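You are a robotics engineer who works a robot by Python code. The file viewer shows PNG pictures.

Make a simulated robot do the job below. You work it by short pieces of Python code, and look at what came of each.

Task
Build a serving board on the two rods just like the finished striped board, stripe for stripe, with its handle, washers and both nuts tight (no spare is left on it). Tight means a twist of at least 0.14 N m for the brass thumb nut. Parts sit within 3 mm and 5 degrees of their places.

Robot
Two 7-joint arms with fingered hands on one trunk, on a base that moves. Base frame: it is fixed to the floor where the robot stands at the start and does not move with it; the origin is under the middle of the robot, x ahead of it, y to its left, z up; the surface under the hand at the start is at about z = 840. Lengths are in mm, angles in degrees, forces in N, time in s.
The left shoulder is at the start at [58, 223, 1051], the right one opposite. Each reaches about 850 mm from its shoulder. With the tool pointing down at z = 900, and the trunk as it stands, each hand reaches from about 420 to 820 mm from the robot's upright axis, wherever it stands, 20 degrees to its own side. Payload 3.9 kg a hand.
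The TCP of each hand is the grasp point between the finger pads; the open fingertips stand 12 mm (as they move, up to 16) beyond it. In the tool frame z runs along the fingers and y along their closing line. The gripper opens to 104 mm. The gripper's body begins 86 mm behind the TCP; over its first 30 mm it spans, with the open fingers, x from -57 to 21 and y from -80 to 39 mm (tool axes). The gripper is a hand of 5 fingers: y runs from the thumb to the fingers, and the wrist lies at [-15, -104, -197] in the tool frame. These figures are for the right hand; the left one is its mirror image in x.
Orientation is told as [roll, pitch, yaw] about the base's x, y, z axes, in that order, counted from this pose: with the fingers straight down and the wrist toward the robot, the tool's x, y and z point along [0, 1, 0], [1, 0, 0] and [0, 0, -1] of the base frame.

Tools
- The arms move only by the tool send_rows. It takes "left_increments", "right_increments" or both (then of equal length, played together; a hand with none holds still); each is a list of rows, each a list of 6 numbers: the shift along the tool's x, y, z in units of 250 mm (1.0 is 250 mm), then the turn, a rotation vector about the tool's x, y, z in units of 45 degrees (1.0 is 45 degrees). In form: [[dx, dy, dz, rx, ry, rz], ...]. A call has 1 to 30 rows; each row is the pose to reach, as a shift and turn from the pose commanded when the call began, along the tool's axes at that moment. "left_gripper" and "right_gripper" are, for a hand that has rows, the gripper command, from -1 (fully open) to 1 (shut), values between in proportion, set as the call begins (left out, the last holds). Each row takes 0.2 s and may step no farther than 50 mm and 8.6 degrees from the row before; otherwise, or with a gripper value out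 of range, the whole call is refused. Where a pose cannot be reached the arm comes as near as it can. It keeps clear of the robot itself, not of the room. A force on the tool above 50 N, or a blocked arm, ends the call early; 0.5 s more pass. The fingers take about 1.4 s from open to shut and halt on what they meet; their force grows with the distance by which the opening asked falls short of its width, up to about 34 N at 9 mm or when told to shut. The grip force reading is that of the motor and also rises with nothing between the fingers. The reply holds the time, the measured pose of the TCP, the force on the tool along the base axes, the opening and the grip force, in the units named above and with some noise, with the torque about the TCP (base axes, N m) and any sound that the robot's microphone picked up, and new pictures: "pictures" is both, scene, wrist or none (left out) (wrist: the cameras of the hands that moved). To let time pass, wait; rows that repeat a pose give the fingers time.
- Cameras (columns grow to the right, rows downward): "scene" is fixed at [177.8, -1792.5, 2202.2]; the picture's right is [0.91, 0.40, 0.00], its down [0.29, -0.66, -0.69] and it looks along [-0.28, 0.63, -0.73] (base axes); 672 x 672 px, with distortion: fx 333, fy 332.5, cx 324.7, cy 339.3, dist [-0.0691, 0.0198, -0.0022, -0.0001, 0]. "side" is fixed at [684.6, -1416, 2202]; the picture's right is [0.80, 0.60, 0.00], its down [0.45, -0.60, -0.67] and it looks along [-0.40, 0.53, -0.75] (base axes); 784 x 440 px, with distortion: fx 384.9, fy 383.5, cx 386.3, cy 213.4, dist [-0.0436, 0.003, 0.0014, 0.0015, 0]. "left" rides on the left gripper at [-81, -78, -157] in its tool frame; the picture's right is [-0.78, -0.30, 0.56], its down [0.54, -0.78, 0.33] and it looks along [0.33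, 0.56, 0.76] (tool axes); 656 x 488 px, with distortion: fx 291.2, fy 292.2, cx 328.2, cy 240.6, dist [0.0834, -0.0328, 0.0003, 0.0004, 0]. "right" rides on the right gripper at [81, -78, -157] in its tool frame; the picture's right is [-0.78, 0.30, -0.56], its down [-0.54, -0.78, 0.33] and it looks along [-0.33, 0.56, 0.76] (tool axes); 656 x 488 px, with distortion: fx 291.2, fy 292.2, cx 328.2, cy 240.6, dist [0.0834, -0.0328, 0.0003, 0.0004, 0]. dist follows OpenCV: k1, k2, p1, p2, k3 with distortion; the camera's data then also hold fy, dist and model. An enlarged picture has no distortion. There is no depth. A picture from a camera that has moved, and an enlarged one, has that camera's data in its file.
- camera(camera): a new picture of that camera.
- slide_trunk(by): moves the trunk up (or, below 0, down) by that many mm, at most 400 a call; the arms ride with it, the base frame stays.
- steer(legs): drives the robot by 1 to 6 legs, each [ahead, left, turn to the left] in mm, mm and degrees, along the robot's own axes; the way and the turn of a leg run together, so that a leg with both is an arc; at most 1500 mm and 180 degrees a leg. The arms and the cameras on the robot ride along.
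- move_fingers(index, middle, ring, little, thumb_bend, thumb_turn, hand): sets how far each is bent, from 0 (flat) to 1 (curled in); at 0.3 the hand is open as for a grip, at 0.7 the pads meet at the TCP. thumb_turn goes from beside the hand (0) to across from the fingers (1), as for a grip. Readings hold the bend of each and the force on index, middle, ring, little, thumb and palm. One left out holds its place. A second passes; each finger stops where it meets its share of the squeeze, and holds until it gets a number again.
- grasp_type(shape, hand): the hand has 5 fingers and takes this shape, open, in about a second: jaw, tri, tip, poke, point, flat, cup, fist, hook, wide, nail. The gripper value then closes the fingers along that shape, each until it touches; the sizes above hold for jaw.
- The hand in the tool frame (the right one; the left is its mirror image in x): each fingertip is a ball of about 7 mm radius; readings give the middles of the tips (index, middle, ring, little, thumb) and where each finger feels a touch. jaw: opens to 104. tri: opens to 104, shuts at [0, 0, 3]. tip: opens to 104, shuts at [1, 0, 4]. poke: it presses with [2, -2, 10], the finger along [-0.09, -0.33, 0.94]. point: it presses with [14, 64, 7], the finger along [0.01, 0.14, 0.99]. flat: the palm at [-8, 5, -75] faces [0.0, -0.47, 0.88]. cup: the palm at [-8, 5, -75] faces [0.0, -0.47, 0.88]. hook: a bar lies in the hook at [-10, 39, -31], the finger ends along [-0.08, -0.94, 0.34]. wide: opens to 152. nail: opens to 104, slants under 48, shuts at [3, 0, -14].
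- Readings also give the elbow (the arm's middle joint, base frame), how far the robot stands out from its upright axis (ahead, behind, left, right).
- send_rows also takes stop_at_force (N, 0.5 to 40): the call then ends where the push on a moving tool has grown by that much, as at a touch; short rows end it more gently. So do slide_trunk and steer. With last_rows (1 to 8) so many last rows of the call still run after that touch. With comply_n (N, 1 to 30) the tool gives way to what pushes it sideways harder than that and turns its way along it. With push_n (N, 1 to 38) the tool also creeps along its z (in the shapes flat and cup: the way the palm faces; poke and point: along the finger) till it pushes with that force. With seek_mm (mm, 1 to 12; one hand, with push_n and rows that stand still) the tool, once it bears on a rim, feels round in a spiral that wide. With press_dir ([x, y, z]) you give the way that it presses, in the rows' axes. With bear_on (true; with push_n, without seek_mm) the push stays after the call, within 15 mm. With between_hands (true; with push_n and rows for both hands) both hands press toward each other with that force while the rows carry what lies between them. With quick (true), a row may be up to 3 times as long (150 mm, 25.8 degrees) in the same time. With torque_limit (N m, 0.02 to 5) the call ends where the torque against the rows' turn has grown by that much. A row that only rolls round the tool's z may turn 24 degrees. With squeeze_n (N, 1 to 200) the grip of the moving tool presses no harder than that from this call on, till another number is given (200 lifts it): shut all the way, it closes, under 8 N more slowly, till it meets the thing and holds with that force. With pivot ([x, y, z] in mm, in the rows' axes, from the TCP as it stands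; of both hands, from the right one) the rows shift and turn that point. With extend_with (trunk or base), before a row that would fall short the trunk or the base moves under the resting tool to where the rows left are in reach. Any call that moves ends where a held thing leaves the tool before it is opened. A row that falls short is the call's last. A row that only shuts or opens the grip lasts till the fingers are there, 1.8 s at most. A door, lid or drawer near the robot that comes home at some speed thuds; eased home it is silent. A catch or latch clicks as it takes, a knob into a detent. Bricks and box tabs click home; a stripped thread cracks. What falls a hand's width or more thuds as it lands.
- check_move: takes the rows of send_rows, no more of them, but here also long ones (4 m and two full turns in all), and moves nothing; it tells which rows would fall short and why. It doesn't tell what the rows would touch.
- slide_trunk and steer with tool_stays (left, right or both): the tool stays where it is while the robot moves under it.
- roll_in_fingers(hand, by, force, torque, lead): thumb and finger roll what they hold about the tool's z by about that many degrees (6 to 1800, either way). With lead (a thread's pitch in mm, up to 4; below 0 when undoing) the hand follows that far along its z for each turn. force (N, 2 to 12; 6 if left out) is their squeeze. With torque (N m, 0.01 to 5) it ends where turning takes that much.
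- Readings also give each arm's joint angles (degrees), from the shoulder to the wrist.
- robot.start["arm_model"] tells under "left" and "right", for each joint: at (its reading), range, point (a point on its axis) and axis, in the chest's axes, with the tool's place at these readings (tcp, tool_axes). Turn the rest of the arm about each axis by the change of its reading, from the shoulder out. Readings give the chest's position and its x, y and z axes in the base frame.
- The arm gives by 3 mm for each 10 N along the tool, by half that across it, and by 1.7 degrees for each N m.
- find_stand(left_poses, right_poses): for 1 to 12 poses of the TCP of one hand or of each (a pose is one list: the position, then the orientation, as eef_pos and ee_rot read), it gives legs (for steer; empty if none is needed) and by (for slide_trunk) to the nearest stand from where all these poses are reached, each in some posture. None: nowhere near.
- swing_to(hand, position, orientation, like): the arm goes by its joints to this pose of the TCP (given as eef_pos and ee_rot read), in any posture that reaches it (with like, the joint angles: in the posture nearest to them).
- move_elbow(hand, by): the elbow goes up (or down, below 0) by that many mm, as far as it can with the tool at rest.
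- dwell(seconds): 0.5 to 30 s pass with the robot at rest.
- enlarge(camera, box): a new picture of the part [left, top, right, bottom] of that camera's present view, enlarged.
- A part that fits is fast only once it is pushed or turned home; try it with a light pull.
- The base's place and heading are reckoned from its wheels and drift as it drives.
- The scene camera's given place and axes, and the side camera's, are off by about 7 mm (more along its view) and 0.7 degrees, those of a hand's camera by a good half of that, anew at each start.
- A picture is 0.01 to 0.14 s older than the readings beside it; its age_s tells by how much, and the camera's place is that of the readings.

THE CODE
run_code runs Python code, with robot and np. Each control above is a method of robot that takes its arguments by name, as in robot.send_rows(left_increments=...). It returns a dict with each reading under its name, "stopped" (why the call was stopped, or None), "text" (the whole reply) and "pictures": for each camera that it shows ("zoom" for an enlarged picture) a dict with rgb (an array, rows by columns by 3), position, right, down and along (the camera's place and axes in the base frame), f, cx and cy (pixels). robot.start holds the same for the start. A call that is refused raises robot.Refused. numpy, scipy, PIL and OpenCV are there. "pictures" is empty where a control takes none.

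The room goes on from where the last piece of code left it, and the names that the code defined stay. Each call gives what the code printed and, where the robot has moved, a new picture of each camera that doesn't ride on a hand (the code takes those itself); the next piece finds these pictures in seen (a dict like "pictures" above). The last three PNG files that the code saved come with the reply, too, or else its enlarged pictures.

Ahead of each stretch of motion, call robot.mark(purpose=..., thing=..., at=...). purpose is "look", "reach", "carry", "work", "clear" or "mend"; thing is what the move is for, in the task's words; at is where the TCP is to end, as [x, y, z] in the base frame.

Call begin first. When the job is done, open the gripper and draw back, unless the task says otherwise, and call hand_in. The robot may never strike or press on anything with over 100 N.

Request:
begin()

```text
The code runs in /workdir/runs/start0.
time: 0.0
left_eef_pos: [479.1, 60.7, 1149.3]
left_ee_rot: [0.0, 0.1, 0.2]
left_wrist_force: [0.1, 0.4, 0.9]
left_torque: [-0.01, -0.03, 0.02]
left_gripper_width: 103.4
left_gripper_force: 0.0
left_shape: jaw
left_bend: [0.3, 0.3, 0.3, 0.3, 0.3, 0.97]
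left_finger forces: [0.0, 0.0, 0.0, 0.0, 0.1, 0.0]
left_fingertips: [[-5.4, 57.8, 3.1], [11.5, 59.1, 3.3], [28.3, 60.2, -0.2], [43.2, 57.7, -18.8], [-0.3, -59.8, 1.5]]
left_joint angles: [122.1, 21.6, -61.4, 94.7, 77.4, -113.6, 67.2]
left_elbow: [343.8, 326.6, 1175.8]
right_eef_pos: [382.9, -363.3, 1084.7]
right_ee_rot: [0.2, 0.1, 0.0]
right_wrist_force: [-0.3, 0.1, 0.5]
right_torque: [0.04, -0.01, 0.0]
right_gripper_width: 103.4
right_gripper_force: 0.0
right_shape: jaw
right_bend: [0.3, 0.3, 0.3, 0.3, 0.3, 0.97]
right_finger forces: [0.0, 0.0, 0.1, 0.0, 0.1, 0.0]
right_fingertips: [[5.8, 57.1, 3.7], [-10.4, 58.7, 3.9], [-27.3, 58.9, 0.2], [-42.7, 56.8, -18.8], [-0.5, -59.0, 1.8]]
right_joint angles: [87.2, 71.1, -20.9, 119.0, -92.9, 115.2, -141.9]
right_elbow: [174.5, -531.7, 1043.4]
trunk travel left (down, up): [-175.0, 216.0]
robot x, y, heading: [-1.6, 0.7, -0.0]
stands out: [554.0, 424.0, 400.0, 609.0]
chest position: [20.3, -1.2, 1056.9]
chest axes: [[0.9858, 0.0002, -0.168], [0.0, 1.0, 0.0014], [0.168, -0.0014, 0.9858]]
at 0 s; pictures: scene, side
```

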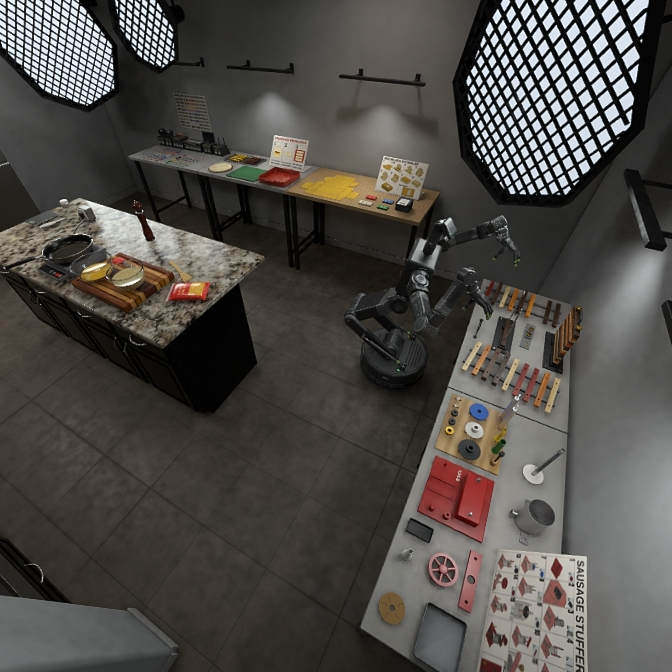

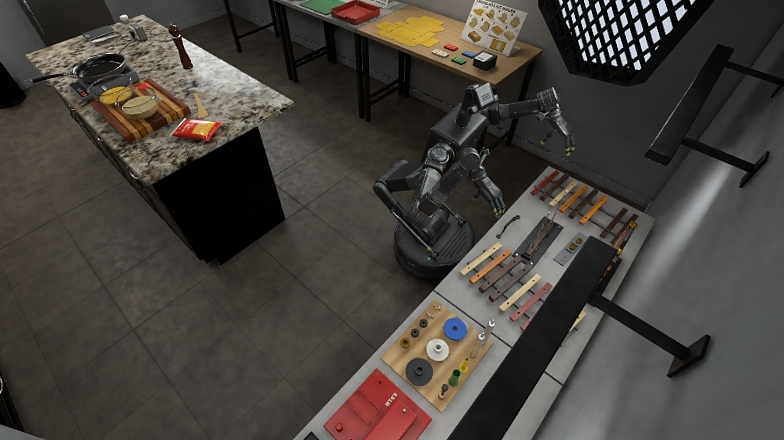

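```python
from PIL import Image
import cv2
def save(p,name,scale=1):
    im=Image.fromarray(np.asarray(p['rgb']).astype(np.uint8))
    if scale!=1: im=im.resize((int(im.width*scale),int(im.height*scale)),Image.LANCZOS)
    im.save(name)
z1=robot.enlarge(camera='scene',box=[450,270,600,420])
print(z1['text'])
print({k:v for k,v in z1['pictures']['zoom'].items() if k!='rgb'}, z1['pictures']['zoom']['rgb'].shape)
L0=robot.camera(camera='left'); R0=robot.camera(camera='right')
print(L0['text']); print({k:v for k,v in L0['pictures']['left'].items() if k!='rgb'})
save(z1['pictures']['zoom'],'a.png'); save(L0['pictures']['left'],'b.png',1.5); save(R0['pictures']['right'],'c.png',1.5)
print(robot.start['arm_model'])
```

```text
4.16 times; it has an f, cx and cy of its own
{'position': array([  177.8, -1792.5,  2202.2]), 'right': array([0.9147, 0.4042, 0.    ]), 'down': array([ 0.2936, -0.6643, -0.6874]), 'along': array([-0.2778,  0.6287, -0.7263]), 'f': 1385.1, 'cx': -526.7, 'cy': 307.9, 'age_s': 0.087} (672, 672, 3)
taken
{'position': array([ 399.5,  -21.3, 1307. ]), 'right': array([-0.2951, -0.7771, -0.5559]), 'down': array([-0.7785,  0.5328, -0.3317]), 'along': array([ 0.554 ,  0.3349, -0.7622]), 'f': 291.2, 'cx': 328.2, 'cy': 240.6, 'fy': 292.2, 'dist': array([ 0.0834, -0.0328,  0.0003,  0.0004,  0.    ]), 'model': 'radial', 'age_s': 0.037}
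{'left': {'at': [122.09, 21.61, -61.42, 94.74, 77.38, -113.57, 67.17], 'range': [[-66.0, 170.0], [-23.0, 147.0], [-147.0, 147.0], [2.0, 144.0], [-164.0, 164.0], [-115.0, 115.0], [-172.0, 172.0]], 'point': [[38.4, 155.0, 0.2], [38.4, 224.6, 0.1], [115.8, 260.8, 48.7], [296.7, 329.0, 173.7], [307.9, 253.4, 236.3], [298.4, 80.0, 346.4], [338.4, 79.9, 308.7]], 'axis': [[-0.0002, -1.0, 0.0014], [-0.5324, 0.0013, 0.8465], [-0.7871, -0.3687, -0.4945], [0.6166, -0.4459, -0.6489], [0.0463, 0.8433, -0.5355], [-0.6323, -0.3903, -0.6693], [-0.7274, 0.0015, 0.6862]], 'slides': [False, False, False, False, False, False, False], 'tcp': [434.5, 64.6, 169.5], 'tool_axes': [[-0.0006, 1.0, -0.0029], [0.9858, 0.0011, 0.1679], [0.1679, -0.0027, -0.9858]]}, 'right': {'at': [87.15, 71.13, -20.88, 118.96, -92.87, 115.23, -141.86], 'range': [[-66.0, 170.0], [-23.0, 147.0], [-147.0, 147.0], [2.0, 144.0], [-164.0, 164.0], [-115.0, 115.0], [-172.0, 172.0]], 'point': [[38.4, -152.0, 0.6], [38.3, -221.5, 0.7], [70.1, -314.6, -0.7], [151.7, -529.2, 14.4], [178.3, -490.5, 101.3], [214.9, -375.3, 267.7], [254.9, -375.4, 230.0]], 'axis': [[-0.0002, -1.0, 0.0014], [-0.0483, -0.0014, -0.9988], [0.3227, -0.9464, -0.0143], [-0.8659, -0.3013, 0.3992], [0.178, 0.5602, 0.809], [-0.4235, 0.7857, -0.4509], [0.7276, -0.0015, -0.686]], 'slides': [False, False, False, False, False, False, False], 'tcp': [351.0, -360.7, 90.8], 'tool_axes': [[0.0002, 1.0, -0.002], [0.9857, 0.0002, 0.1682], [0.1682, -0.002, -0.9857]]}}
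at 0 s; pictures: a.png, b.png, c.png
```

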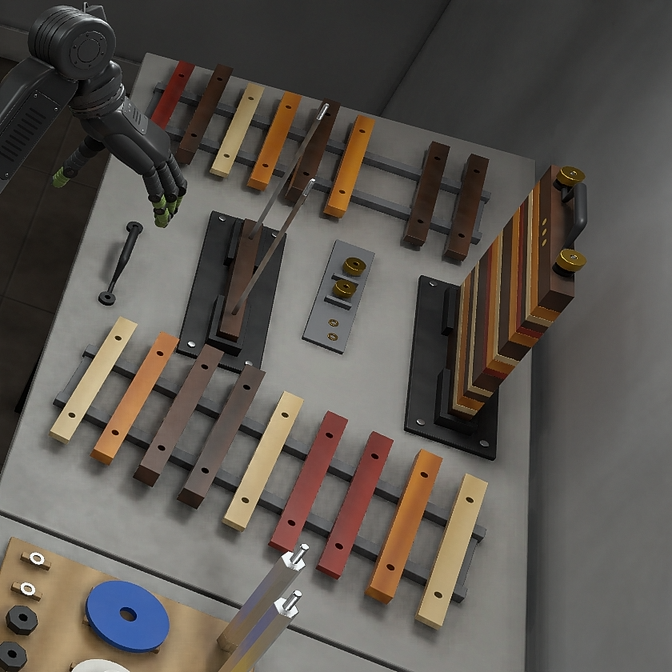

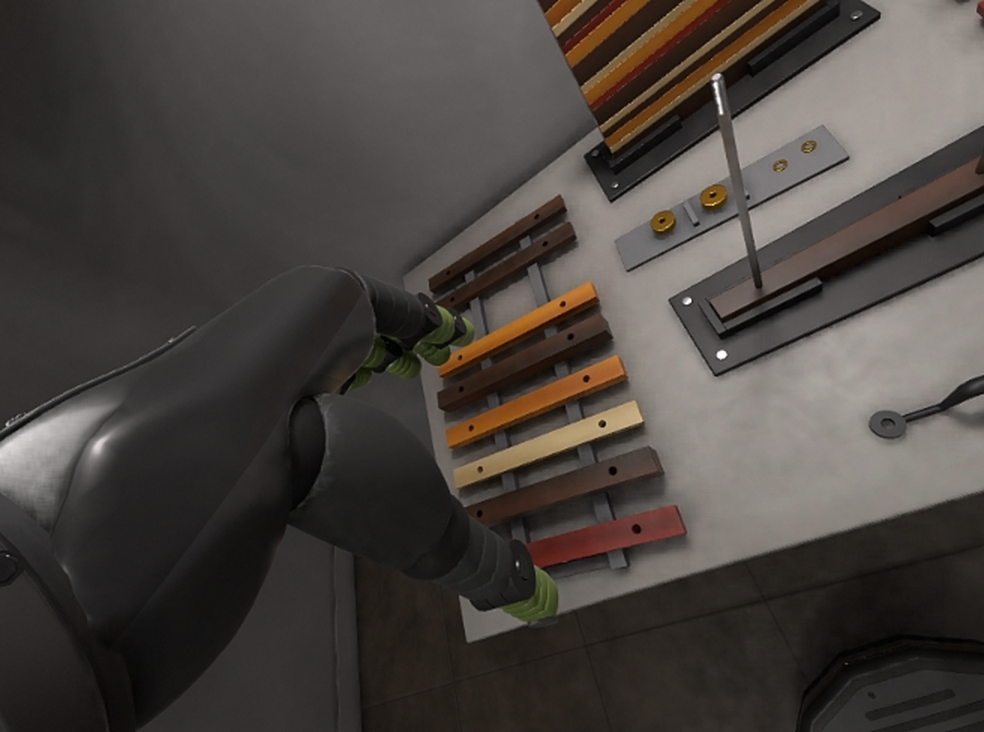

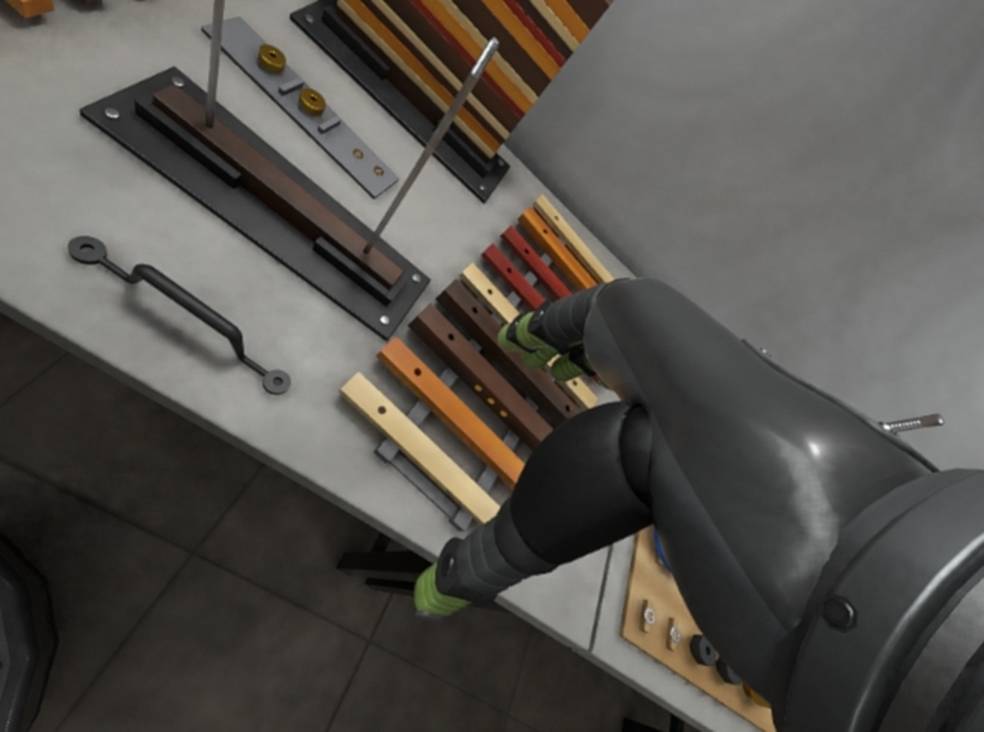

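```python
def zoom(cam,box,name=None):
    z=robot.enlarge(camera=cam,box=box)['pictures']['zoom']
    if name: save(z,name)
    return z
zs_ref=zoom('scene',[535,295,595,375],'a.png')
zl_ref=zoom('left',[340,0,600,150],'b.png')
zr_ref=zoom('right',[180,0,420,150],'c.png')
for z in (zs_ref,zl_ref,zr_ref): print(z['rgb'].shape,z['f'])
```

```text
(672, 672, 3) 2680.6
(489, 656, 3) 770.6
(489, 656, 3) 812.4
at 0 s; pictures: a.png, b.png, c.png
```

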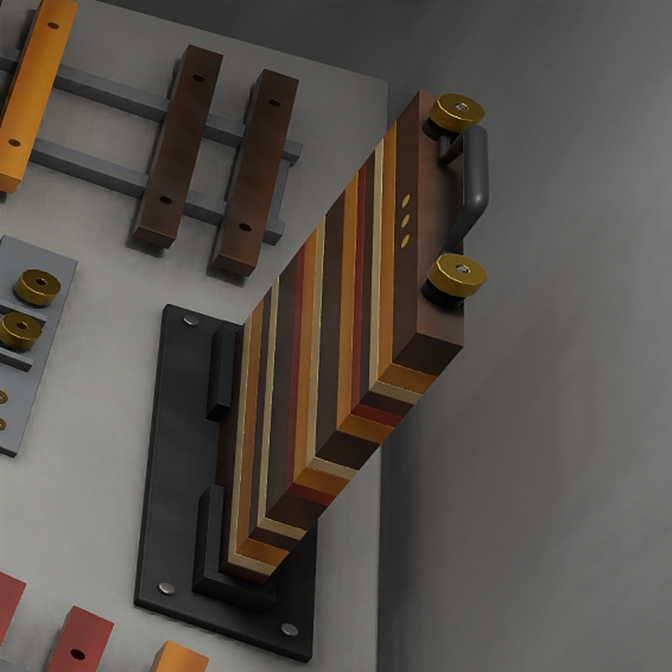

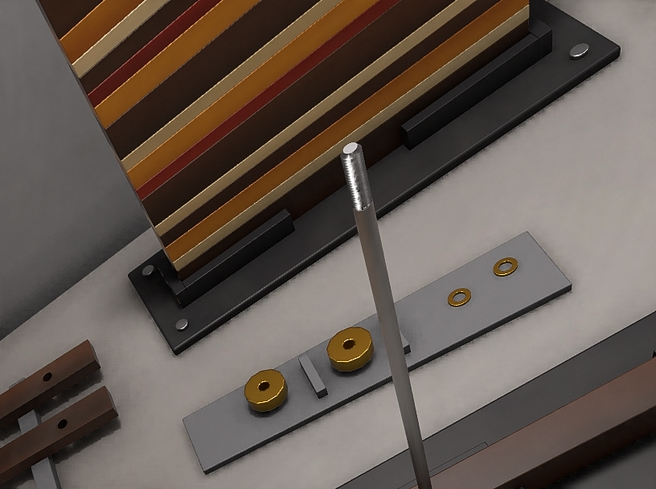

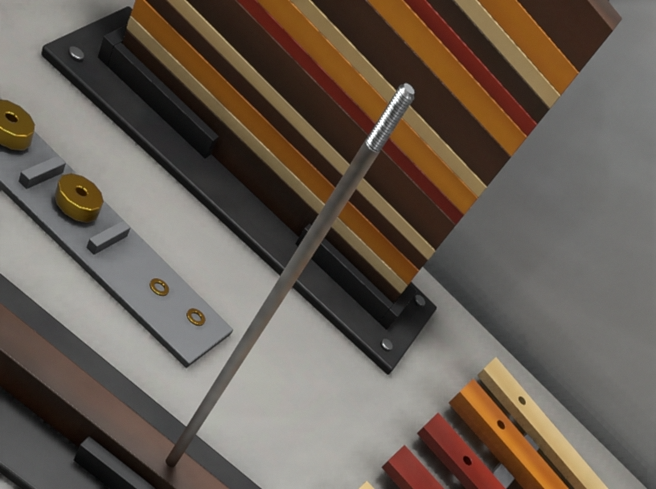

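```python
zl_rack=zoom('left',[280,120,470,390],'a.png')
zr_rack=zoom('right',[215,120,425,360],'b.png')
zd=zoom('side',[450,160,650,340],'c.png')
for z in (zl_rack,zr_rack,zd): print(z['rgb'].shape,z['f'])
```

```text
(489, 656, 3) 538.5
(489, 656, 3) 602.7
(443, 784, 3) 924.8
at 0 s; pictures: a.png, b.png, c.png
```

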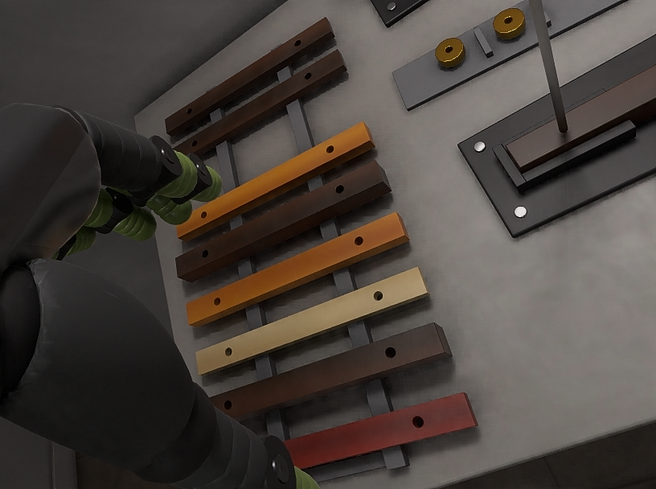

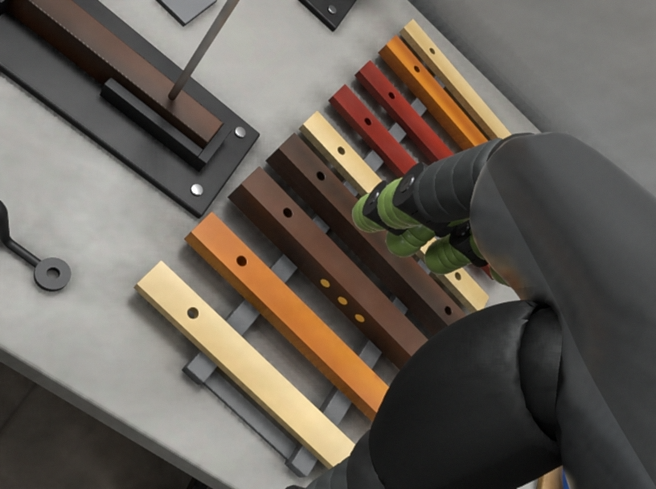

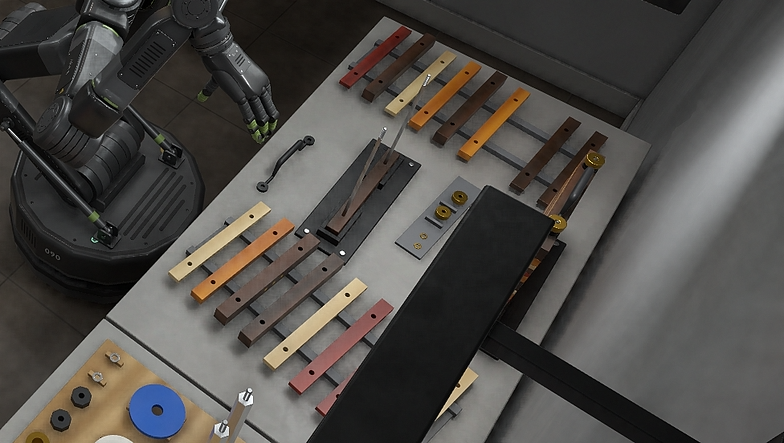

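```python
import time, os
from scipy.spatial.transform import Rotation as Rot
from scipy.optimize import least_squares
def camR(p): return np.array([p['right'],p['down'],p['along']],float)
def ray(p,u,v):
    if 'dist' in p and p.get('dist') is not None:
        K=np.array([[p['f'],0,p['cx']],[0,p.get('fy',p['f']),p['cy']],[0,0,1]],float)
        x,y=cv2.undistortPoints(np.array([[[u,v]]],float),K,np.array(p['dist'],float))[0,0]
    else:
        x,y=(u-p['cx'])/p['f'],(v-p['cy'])/p.get('fy',p['f'])
    d=camR(p).T@np.array([x,y,1.]); return np.array(p['position'],float),d/np.linalg.norm(d)
def proj(p,X):
    X=np.atleast_2d(np.array(X,float)); c=(X-np.array(p['position']))@camR(p).T
    x,y=c[:,0]/c[:,2],c[:,1]/c[:,2]
    if 'dist' in p and p.get('dist') is not None:
        k1,k2,p1,p2,k3=p['dist']; r2=x*x+y*y; f=1+k1*r2+k2*r2**2+k3*r2**3
        x,y=x*f+2*p1*x*y+p2*(r2+2*x*x), y*f+p1*(r2+2*y*y)+2*p2*x*y
    return np.c_[p['f']*x+p['cx'],p.get('fy',p['f'])*y+p['cy']]
def onz(p,u,v,z):
    o,d=ray(p,u,v); return o+d*(z-o[2])/d[2]
def tri(obs):
    A=np.zeros((3,3));b=np.zeros(3)
    rs=[ray(*o) for o in obs]
    for o,d in rs:
        M=np.eye(3)-np.outer(d,d);A+=M;b+=M@o
    X=np.linalg.solve(A,b)
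    return X,[round(float(np.linalg.norm(np.cross(X-o,d))),1) for o,d in rs]
np.set_printoptions(precision=1,suppress=True,linewidth=160)
zs1=z1['pictures']['zoom']
print('rod L top',tri([(zl_ref,351,149),(zs1,325,106),(zd,429,76)]))
print('rod R top',tri([(zr_ref,406,89),(zs1,311,181),(zd,384,129)]))
print('nut1',tri([(zl_ref,264,386),(zr_ref,11,117),(zs_ref,40,283)]))
print('nut2',tri([(zl_ref,349,344),(zr_ref,81,191),(zs_ref,22,326)]))
print('w1',tri([(zl_ref,459,297),(zr_ref,159,287)]))
print('w2',tri([(zl_ref,505,266),(zr_ref,196,317)]))
print('bolt ref',tri([(zl_ref,181,324),(zr_ref,76,52),(zs_ref,190,320)]))
print('bolt ref',tri([(zl_ref,579,50),(zr_ref,387,345),(zs_ref,167,588)]))
print('rod L base',tri([(zl_rack,564,130),(R0['pictures']['right'],209/1.5,124/1.5)]))
print('rod R base',tri([(zr_rack,172,97),(zs1,235,312)]))
```

```text
rod L top (array([ 603. , -106.1, 1117.9]), [1.9, 6.3, 6.7])
rod R top (array([ 588. , -267.2, 1114.1]), [8.6, 5.4, 7.4])
nut1 (array([735.8, -90.1, 874.2]), [6.5, 9.7, 5.2])
nut2 (array([ 724.2, -141.1,  874.2]), [6.4, 9.4, 4.9])
w1 (array([ 736.5, -207.2,  837.1]), [2.0, 2.0])
w2 (array([ 735.9, -235.4,  837.2]), [2.2, 2.2])
bolt ref (array([835. , -76.2, 864.7]), [6.7, 10.6, 5.3])
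bolt ref (array([ 815.1, -341.6,  862.5]), [7.2, 9.0, 3.6])
rod L base (array([ 613.1, -112.1,  868.2]), [0.7, 0.7])
rod R base (array([ 579.8, -274.2,  896.6]), [3.6, 3.6])
at 0 s; pictures: none, as the robot has not moved
```

```python
SZ={'left':(656,488),'right':(656,488),'scene':(672,672),'side':(784,440)}
def mosaic(cam,box,mag=5.0):
    W,H=SZ[cam]; bw,bh=W/mag,H/mag
    nx=max(1,int(np.ceil((box[2]-box[0]-bw*0.15)/(bw*0.85)))); ny=max(1,int(np.ceil((box[3]-box[1]-bh*0.15)/(bh*0.85))))
    zs=[]
    for x0 in np.linspace(box[0],max(box[0],box[2]-bw),nx):
        for y0 in np.linspace(box[1],max(box[1],box[3]-bh),ny):
            x0=min(x0,W-bw); y0=min(y0,H-bh)
            zs.append(robot.enlarge(camera=cam,box=[int(x0),int(y0),int(min(W,x0+bw)),int(min(H,y0+bh))])['pictures']['zoom'])
    F=float(np.median([z['f'] for z in zs]))
    ext=np.array([[(0-z['cx'])/z['f'],(0-z['cy'])/z['f'],(z['rgb'].shape[1]-z['cx'])/z['f'],(z['rgb'].shape[0]-z['cy'])/z['f']] for z in zs])
    x0,y0,x1,y1=ext[:,0].min(),ext[:,1].min(),ext[:,2].max(),ext[:,3].max()
    cx,cy=-x0*F,-y0*F; Wm,Hm=int((x1-x0)*F),int((y1-y0)*F)
    acc=np.zeros((Hm,Wm,3),np.float32);wt=np.zeros((Hm,Wm),np.float32)
    for z in zs:
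        s=F/z['f']; M=np.array([[s,0,cx-s*z['cx']],[0,s,cy-s*z['cy']]])
        h,w=z['rgb'].shape[:2]
        wy=np.minimum(np.arange(h)+1,h-np.arange(h)).clip(0,40);wx=np.minimum(np.arange(w)+1,w-np.arange(w)).clip(0,40)
        ww=(np.outer(wy,wx).astype(np.float32)-1).clip(0)
        a=cv2.warpAffine(np.asarray(z['rgb']).astype(np.float32),M,(Wm,Hm),flags=cv2.INTER_CUBIC,borderMode=cv2.BORDER_REPLICATE)
        w_=cv2.warpAffine(ww,M,(Wm,Hm))
        acc+=a*w_[...,None];wt+=w_
    rgb=(acc/np.maximum(wt,1e-6)[...,None]).clip(0,255).astype(np.uint8)
    P={k:np.mean([np.array(z[k],float) for z in zs],axis=0) for k in('position','right','down','along')}
    P.update(rgb=rgb,f=F,cx=cx,cy=cy,cam=cam); return P
t=time.time()
ML=mosaic('left',[280,0,656,400]); MR=mosaic('right',[30,0,430,370]); MS=mosaic('scene',[450,270,600,420],6); MD=mosaic('side',[450,160,650,340],6)
print(time.time()-t,[m['rgb'].shape for m in (ML,MR,MS,MD)])
save(ML,'ML.png');save(MR,'MR.png');save(MS,'MS.png');save(MD,'MD.png')
print(os.getcwd())
```

```text
85.16823601722717 [(1993, 1850, 3), (1838, 1975, 3), (901, 901, 3), (1080, 1201, 3)]
/workdir/runs/start0
at 0 s; pictures: MR.png, MS.png, MD.png
```

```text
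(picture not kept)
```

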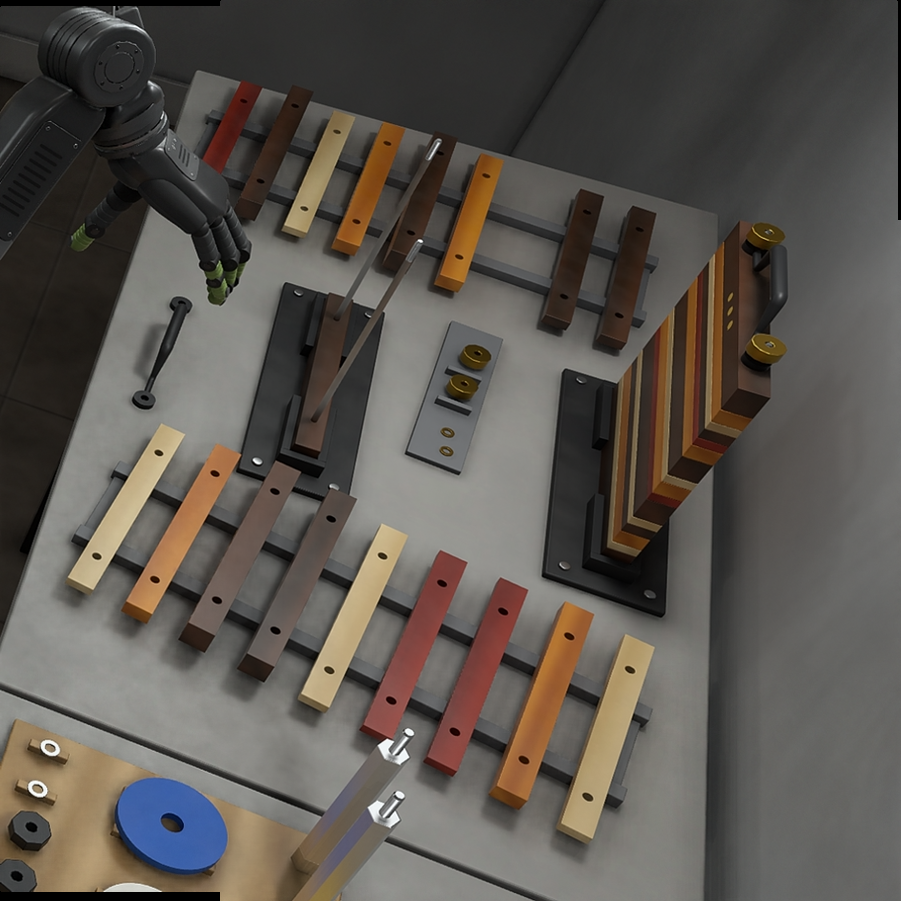

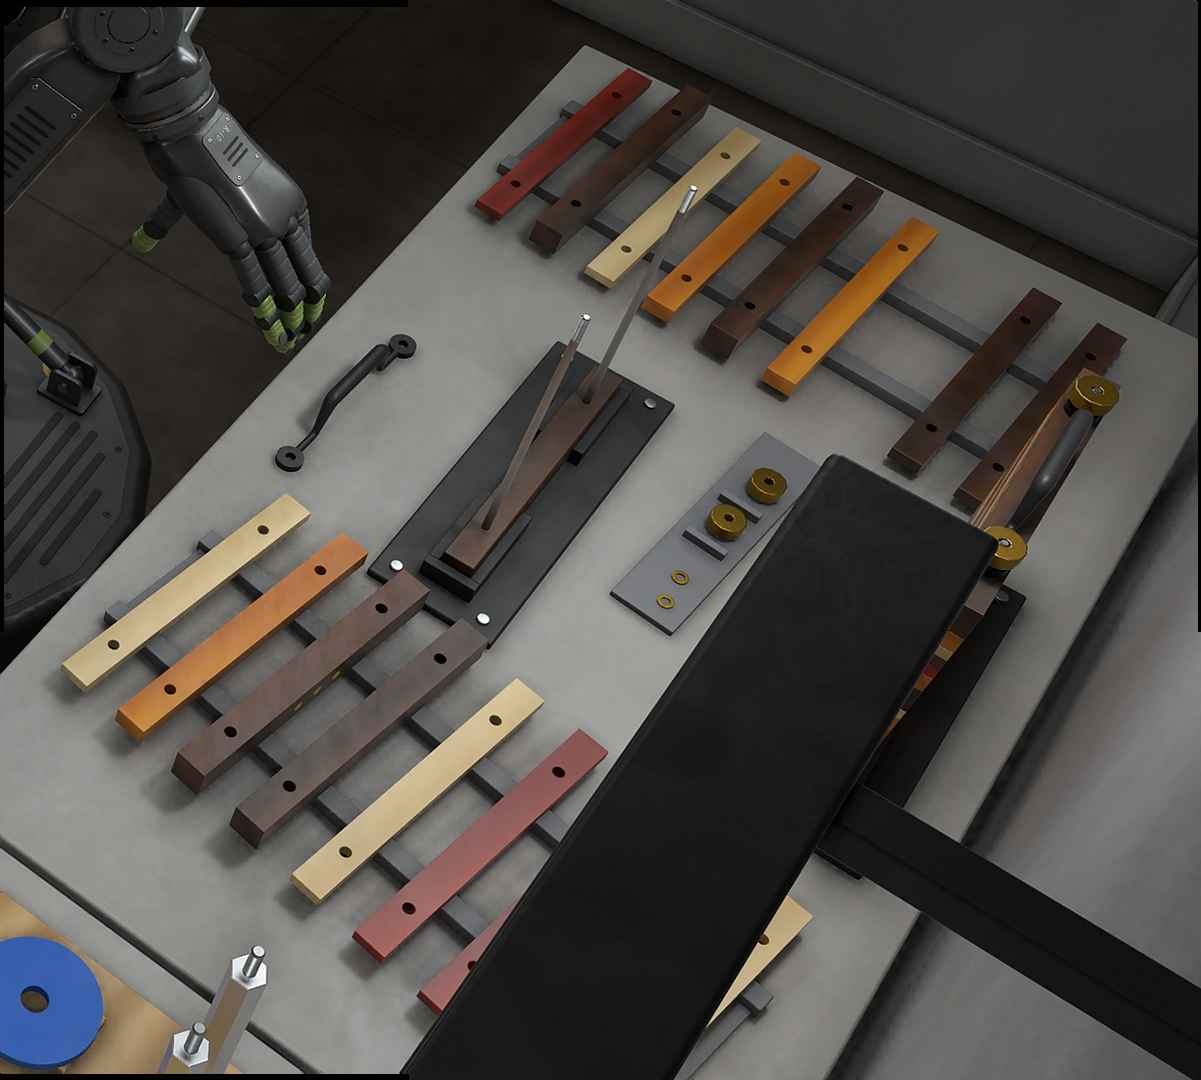

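View /workdir/runs/start0/ML.png

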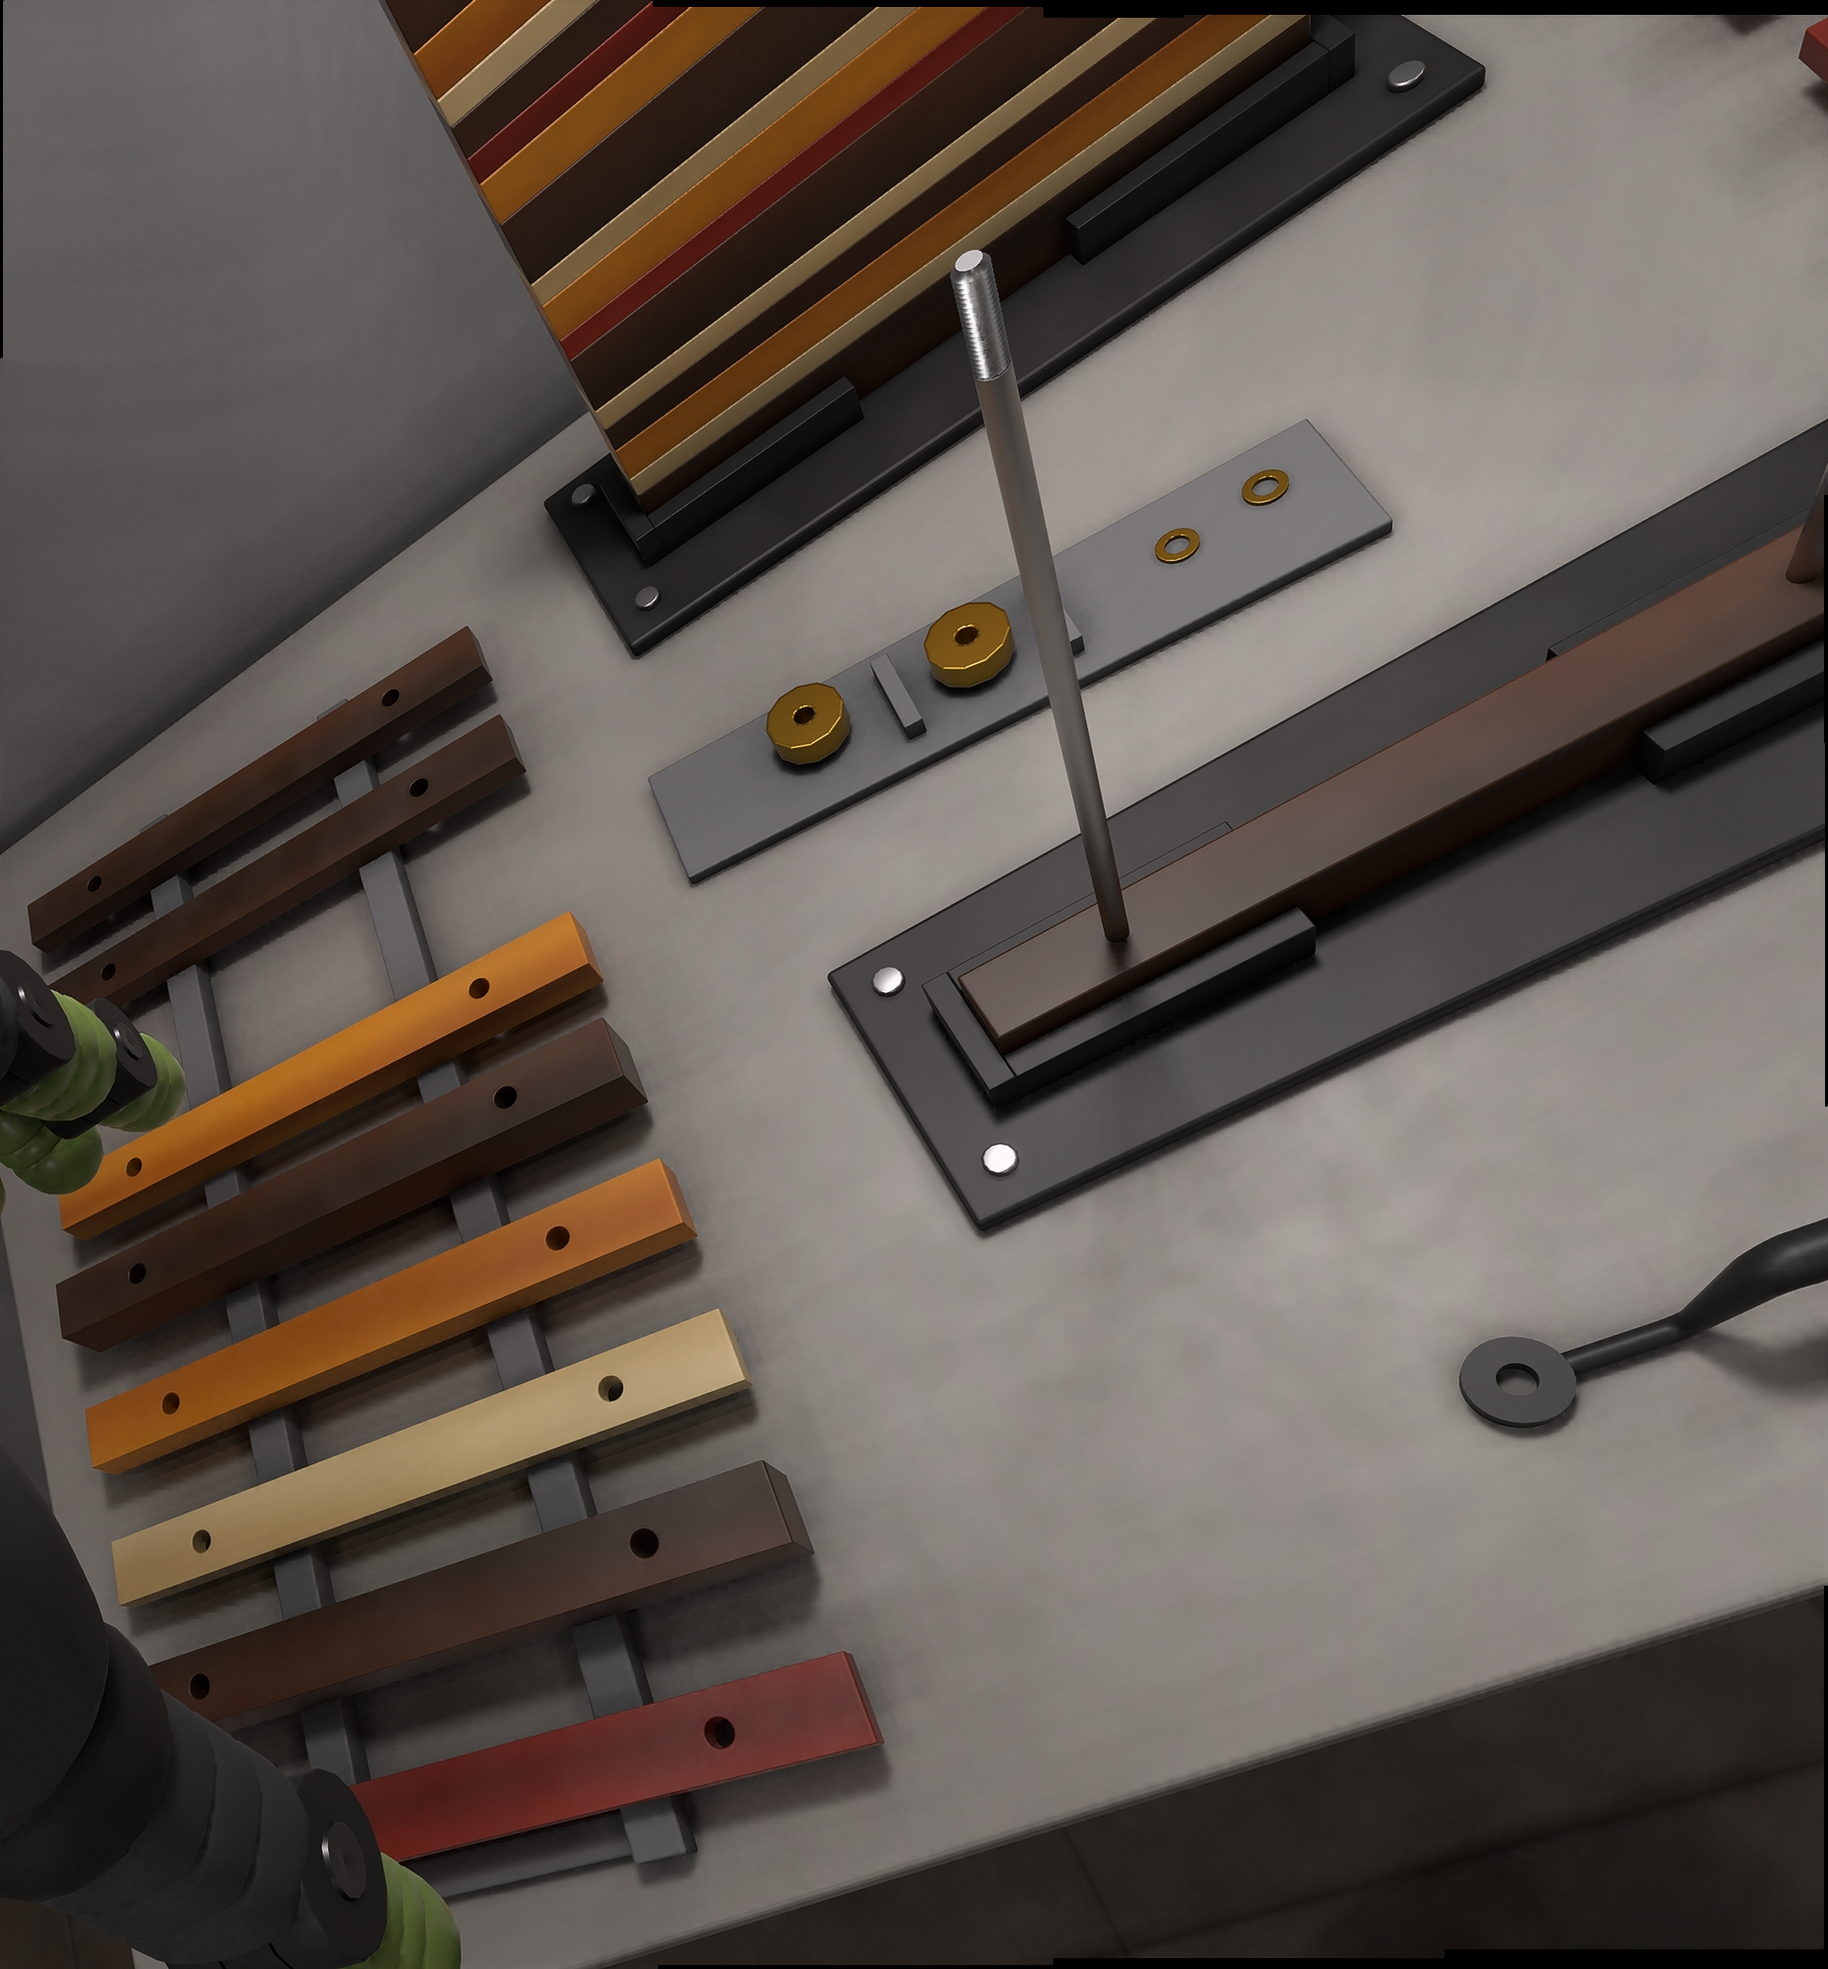

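```python
OBS={'ML':dict(L0a=(728,1752),L1a=(651,1560),L1b=(202,1705),L2a=(617,1404),L2b=(204,1558),L3a=(564,1252),L3b=(173,1419),L4a=(511,1109),L4b=(139,1287),L5a=(484,999),L5b=(135,1180),L6a=(423,796),L6b=(109,983),L7a=(394,705),L7b=(95,893),
 J1=(1011,1171),J2=(897,991),K1=(654,604),K3=(1421,75),N1=(813,722),N2=(977,641),W1=(1190,551),W2=(1279,492),TL=(980,263),H1=(1534,1394)),
'MR':dict(R0a=(1088,1353),R1a=(1208,1225),R2a=(1321,1106),R3a=(1403,1016),R3b=(1716,1347),R4a=(1453,954),R4b=(1740,1262),R5a=(1519,882),R6a=(1577,818),R7a=(1639,753),R8a=(1677,709),
 J1=(231,388),J2=(441,285),J3=(1098,1050),J4=(1205,908),K1=(864,75),K3=(1431,606),K4=(1491,526),N1=(746,191),N2=(874,326),W1=(1015,501),W2=(1082,556),TR=(1469,140),H1=(146,823),H2=(744,1253)),
'MS':dict(L0b=(243,101),L1a=(260,181),L1b=(295,105),L2a=(304,208),L2b=(337,131),L3a=(356,221),L3b=(388,143),L4a=(410,232),L5a=(458,256),L5b=(486,175),L6a=(564,296),L6b=(587,211),L7a=(620,315),L7b=(639,229),
 R0a=(158,453),R0b=(96,556),R1a=(214,473),R1b=(154,579),R2a=(275,491),R2b=(217,600),R3a=(331,518),R3b=(275,630),R4a=(382,555),R4b=(329,670),R5a=(442,583),R5b=(391,700),R6a=(503,611),R6b=(455,731),R7a=(569,636),R7b=(524,760),R8a=(630,670),R8b=(587,797),
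 J1=(299,292),J3=(257,461),J4=(333,487),K1=(581,379),K3=(564,565),K4=(650,594),N1=(477,353),N2=(464,383),W1=(447,432),W2=(446,451),TL=(437,142),TR=(419,242),H1=(181,302),H2=(143,398)),
'MD':dict(L0a=(515,183),L0b=(616,95),L1a=(575,203),L1b=(676,112),L2a=(626,248),L2b=(725,155),L3a=(686,278),L3b=(784,182),L4a=(750,305),L4b=(847,207),L5a=(807,349),L5b=(903,247),L6a=(931,428),L6b=(1025,320),L7a=(998,467),L7b=(1090,356),
 R0a=(263,529),R0b=(113,644),R1a=(320,570),R1b=(170,689),R2a=(381,608),R2b=(230,731),R3a=(440,658),R3b=(289,786),R4a=(495,720),R4b=(345,852),R5a=(558,772),R5b=(408,908),R8a=(764,939),
 J2=(650,403),J3=(397,565),J4=(483,618),K4=(1003,595),N1=(769,481),N2=(728,518),W1=(680,577),W2=(665,601),TL=(693,189),TR=(586,317),H1=(402,344),H2=(289,457))}
OBS['ML']={k:(u*1850/1848,v*1993/1991) for k,(u,v) in OBS['ML'].items()}
PICS=dict(ML=ML,MR=MR,MS=MS,MD=MD)
def corr(p,c):
    # c: 3 shift (camera axes), 3 rotvec (deg, camera axes)
    R=camR(p); q=dict(p); q['position']=np.array(p['position'])+R.T@c[:3]
    R2=(R.T@Rot.from_rotvec(np.radians(c[3:6])).as_matrix()).T
    q['right'],q['down'],q['along']=R2; return q
CAMS=['left','right','scene','side']
names=sorted({k for o in OBS.values() for k in o})
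X0={}
for n in names:
    ob=[(PICS[c],*OBS[c][n]) for c in OBS if n in OBS[c]]
    X0[n]=tri(ob)[0] if len(ob)>1 else onz(*ob[0],870)
strips=[f'L{i}' for i in range(8)]+[f'R{i}' for i in range(9)]
def resid(x,ret=False):
    C={c:x[6*i:6*i+6] for i,c in enumerate(CAMS)}; X={n:x[25+3*i:28+3*i] for i,n in enumerate(names)}; D=x[24]
    r=[];det={}
    for c in OBS:
        p=corr(PICS[c],C[PICS[c]['cam']]); ks=list(OBS[c])
        e=proj(p,[X[k] for k in ks])-np.array([OBS[c][k] for k in ks]); r+=list(e.ravel()/0.8); det[c]=dict(zip(ks,e))
    for c in CAMS:
        s=(2.5,0.25) if c in('left','right') else (5,0.45)
        r+=list(C[c][:3]/s[0])+list(C[c][3:]/s[1])
    for s in strips:
        r+=[(X[s+'a'][2]-X[s+'b'][2])/0.2,(np.linalg.norm(X[s+'a']-X[s+'b'])-D)/0.2]
    zb=[X[k][2] for k in('J1','J2','J3','J4','K1','K3','K4')]; r+=list((np.array(zb)-np.mean(zb))/0.2)
    for a,b in(('N1','N2'),('W1','W2'),('TL','TR'),('H1','H2')): r.append((X[a][2]-X[b][2])/0.2)
    r.append((np.linalg.norm(X['TL']-X['TR'])-D)/0.2)
    if ret: return C,X,D,det
    return np.array(r)
x0=np.r_[np.zeros(24),160,np.concatenate([X0[n] for n in names])]
sol=least_squares(resid,x0,loss='soft_l1')
C,X,D,det=resid(sol.x,True)
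np.set_printoptions(precision=2)
print(C,D)
for c in det: print(c,np.sqrt(np.mean([e**2 for e in det[c].values()])),{k:e for k,e in det[c].items() if np.abs(e).max()>1.5})
np.set_printoptions(precision=1)
for n in names: print(n,X[n])
```

```text
{'left': array([1.98, 2.15, 2.51, 0.18, 0.26, 0.38]), 'right': array([ 2.16, -1.21, -3.1 ,  0.18, -0.36, -0.12]), 'scene': array([ 1.23, -1.33,  3.96, -0.36,  0.14,  0.26]), 'side': array([-0.82,  2.87, -7.04, -0.38, -0.32, -0.24])} 159.87150263149005
ML 0.20560023588183357 {}
MR 0.27722015448968207 {}
MS 0.44483577724326484 {'H2': array([1.56, 0.2 ])}
MD 32.22640049681647 {'K4': array([-150.39,  250.06])}
H1 [ 464.7 -115.4  849. ]
H2 [ 444.8 -274.   849. ]
J1 [575.4 -53.9 853.2]
J2 [645.2 -59.6 853.1]
J3 [ 553.1 -322.9  853.2]
J4 [ 622.8 -328.7  853.2]
K1 [844.4 -75.8 853.2]
K3 [ 822.1 -345.   853.2]
K4 [ 892.7 -350.5  853.1]
L0a [466.5  94.7 864.6]
L0b [493.3 252.3 864.6]
L1a [518.   86.2 879.5]
L1b [544.6 243.9 879.6]
L2a [569.1  77.5 864.8]
L2b [595.8 235.1 864.8]
L3a [620.6  68.9 870.2]
L3b [647.1 226.6 870.2]
L4a [671.8  60.2 879.4]
L4b [698.5 217.9 879.4]
L5a [723.2  51.8 870.3]
L5b [749.7 209.5 870.3]
L6a [825.8  34.5 866. ]
L6b [852.1 192.3 866.1]
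L7a [877.3  25.8 866. ]
L7b [903.5 183.5 866. ]
N1 [744.1 -89.5 863.6]
N2 [ 732.1 -141.5  863.6]
R0a [ 462.  -361.4  864.4]
R0b [ 423.6 -516.6  864.4]
R1a [ 512.5 -373.9  870.3]
R1b [ 474.3 -529.1  870.3]
R2a [ 563.2 -386.3  881.1]
R2b [ 524.9 -541.5  881.1]
R3a [ 613.7 -398.9  879. ]
R3b [ 575.3 -554.1  879. ]
R4a [ 664.1 -411.2  863.7]
R4b [ 626.  -566.5  863.7]
R5a [ 714.8 -423.8  863.8]
R5b [ 676.2 -579.   863.8]
R6a [ 765.4 -436.   863.6]
R6b [ 727.2 -591.2  863.6]
R7a [ 816.1 -448.7  869.4]
R7b [ 777.9 -604.   869.4]
R8a [ 867.  -461.1  862.9]
R8b [ 828.1 -616.1  862.9]
TL [ 606.8 -112.  1108.6]
TR [ 593.2 -271.2 1108.7]
W1 [ 722.8 -204.3  850.2]
W2 [ 722.  -231.5  850.2]
at 0 s; pictures: none, as the robot has not moved
```

```python
del OBS['MD']['K4']
sol=least_squares(resid,sol.x,loss='soft_l1')
C,X,D,det=resid(sol.x,True)
print(C,D)
for s in strips: print(s,X[s+'a'],X[s+'b'])
for n in ('TL','TR','H1','H2','N1','N2','W1','W2','J1'): print(n,X[n])
cML,cMR,cMS,cMD=[corr(p,C[p['cam']]) for p in (ML,MR,MS,MD)]
def rect(p,O,ex,ey,xr,yr,s=4):
    xs=np.arange(xr[0],xr[1],1/s); ys=np.arange(yr[1],yr[0],-1/s)
    G=np.array(O)[None,None]+xs[None,:,None]*np.array(ex)+ys[:,None,None]*np.array(ey)
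    uv=proj(p,G.reshape(-1,3)).reshape(len(ys),len(xs),2).astype(np.float32)
    return cv2.remap(np.asarray(p['rgb']),uv[...,0],uv[...,1],cv2.INTER_CUBIC)
uj=(X['TL']-X['TR']);uj[2]=0;uj/=np.linalg.norm(uj); nj=np.array([uj[1],-uj[0],0]); print(uj,nj,np.degrees(np.arctan2(nj[1],nj[0])))
uk=X['K1']-X['K3'];uk/=np.linalg.norm(uk); nk=np.array([uk[1],-uk[0],0]);print(np.degrees(np.arctan2(nk[1],nk[0])))
Kc=(X['K1']+X['K3'])/2+35*nk; print(Kc)
# corner points of ref board
print(tri([(cML,644,501),(cMR,955,47)]), tri([(cMR,1456,514),(cMS,608,546)]))
zs_top=corr(zs_ref,C['scene'])
ims=[rect(p,[Kc[0]-12.5*nk[0],Kc[1]-12.5*nk[1],840],-uk,[0,0,1],(-130,130),(0,290),3) for p in (cML,cMR,zs_top)]
Image.fromarray(np.hstack(ims)).save('a.png')
```

```text
{'left': array([2.3, 2.1, 2.7, 0.2, 0.2, 0.3]), 'right': array([ 2.2, -1.4, -2.8,  0.2, -0.3, -0.1]), 'scene': array([ 1.3, -1.2,  3.8, -0.4,  0.1,  0.2]), 'side': array([-1.2,  1.6, -7.2, -0.4, -0.3, -0.3])} 159.89060271206168
L0 [466.8  94.6 864.2] [493.5 252.3 864.2]
L1 [518.3  86.2 879.2] [544.9 243.9 879.3]
L2 [569.4  77.5 864.5] [596.1 235.1 864.5]
L3 [620.9  68.9 870. ] [647.4 226.6 870. ]
L4 [672.1  60.2 879.2] [698.7 217.9 879.2]
L5 [723.5  51.8 870.2] [750.  209.5 870.2]
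L6 [826.2  34.6 866. ] [852.5 192.4 866. ]
L7 [877.7  25.9 866. ] [903.9 183.7 866. ]
R0 [ 462.5 -361.6  864.1] [ 424.1 -516.8  864.1]
R1 [ 513.  -374.   870.1] [ 474.8 -529.3  870.1]
R2 [ 563.6 -386.4  881. ] [ 525.4 -541.7  881. ]
R3 [ 614.2 -399.   878.9] [ 575.8 -554.2  878.9]
R4 [ 664.6 -411.3  863.7] [ 626.6 -566.6  863.6]
R5 [ 715.3 -423.8  863.7] [ 676.8 -579.   863.7]
R6 [ 765.9 -436.   863.6] [ 727.8 -591.3  863.6]
R7 [ 816.6 -448.7  869.3] [ 778.5 -604.   869.3]
R8 [ 867.5 -461.   863. ] [ 828.7 -616.2  862.9]
TL [ 606.9 -112.  1108.6]
TR [ 593.4 -271.2 1108.6]
H1 [ 465.1 -115.4  848.7]
H2 [ 445.3 -274.1  848.7]
N1 [744.6 -89.5 863.5]
N2 [ 732.5 -141.5  863.5]
W1 [ 723.2 -204.3  850.1]
W2 [ 722.4 -231.5  850.1]
J1 [575.8 -53.9 853. ]
[0.1 1.  0. ] [ 1.  -0.1  0. ] -4.843716184325404
-4.71368849705905
[ 868.7 -213.3  853. ]
(array([874.1, -93.1, 868.9]), [1.8, 1.8]) (array([ 848. , -331.7,  877.1]), [0.7, 0.7])
at 0 s; pictures: none, as the robot has not moved
```

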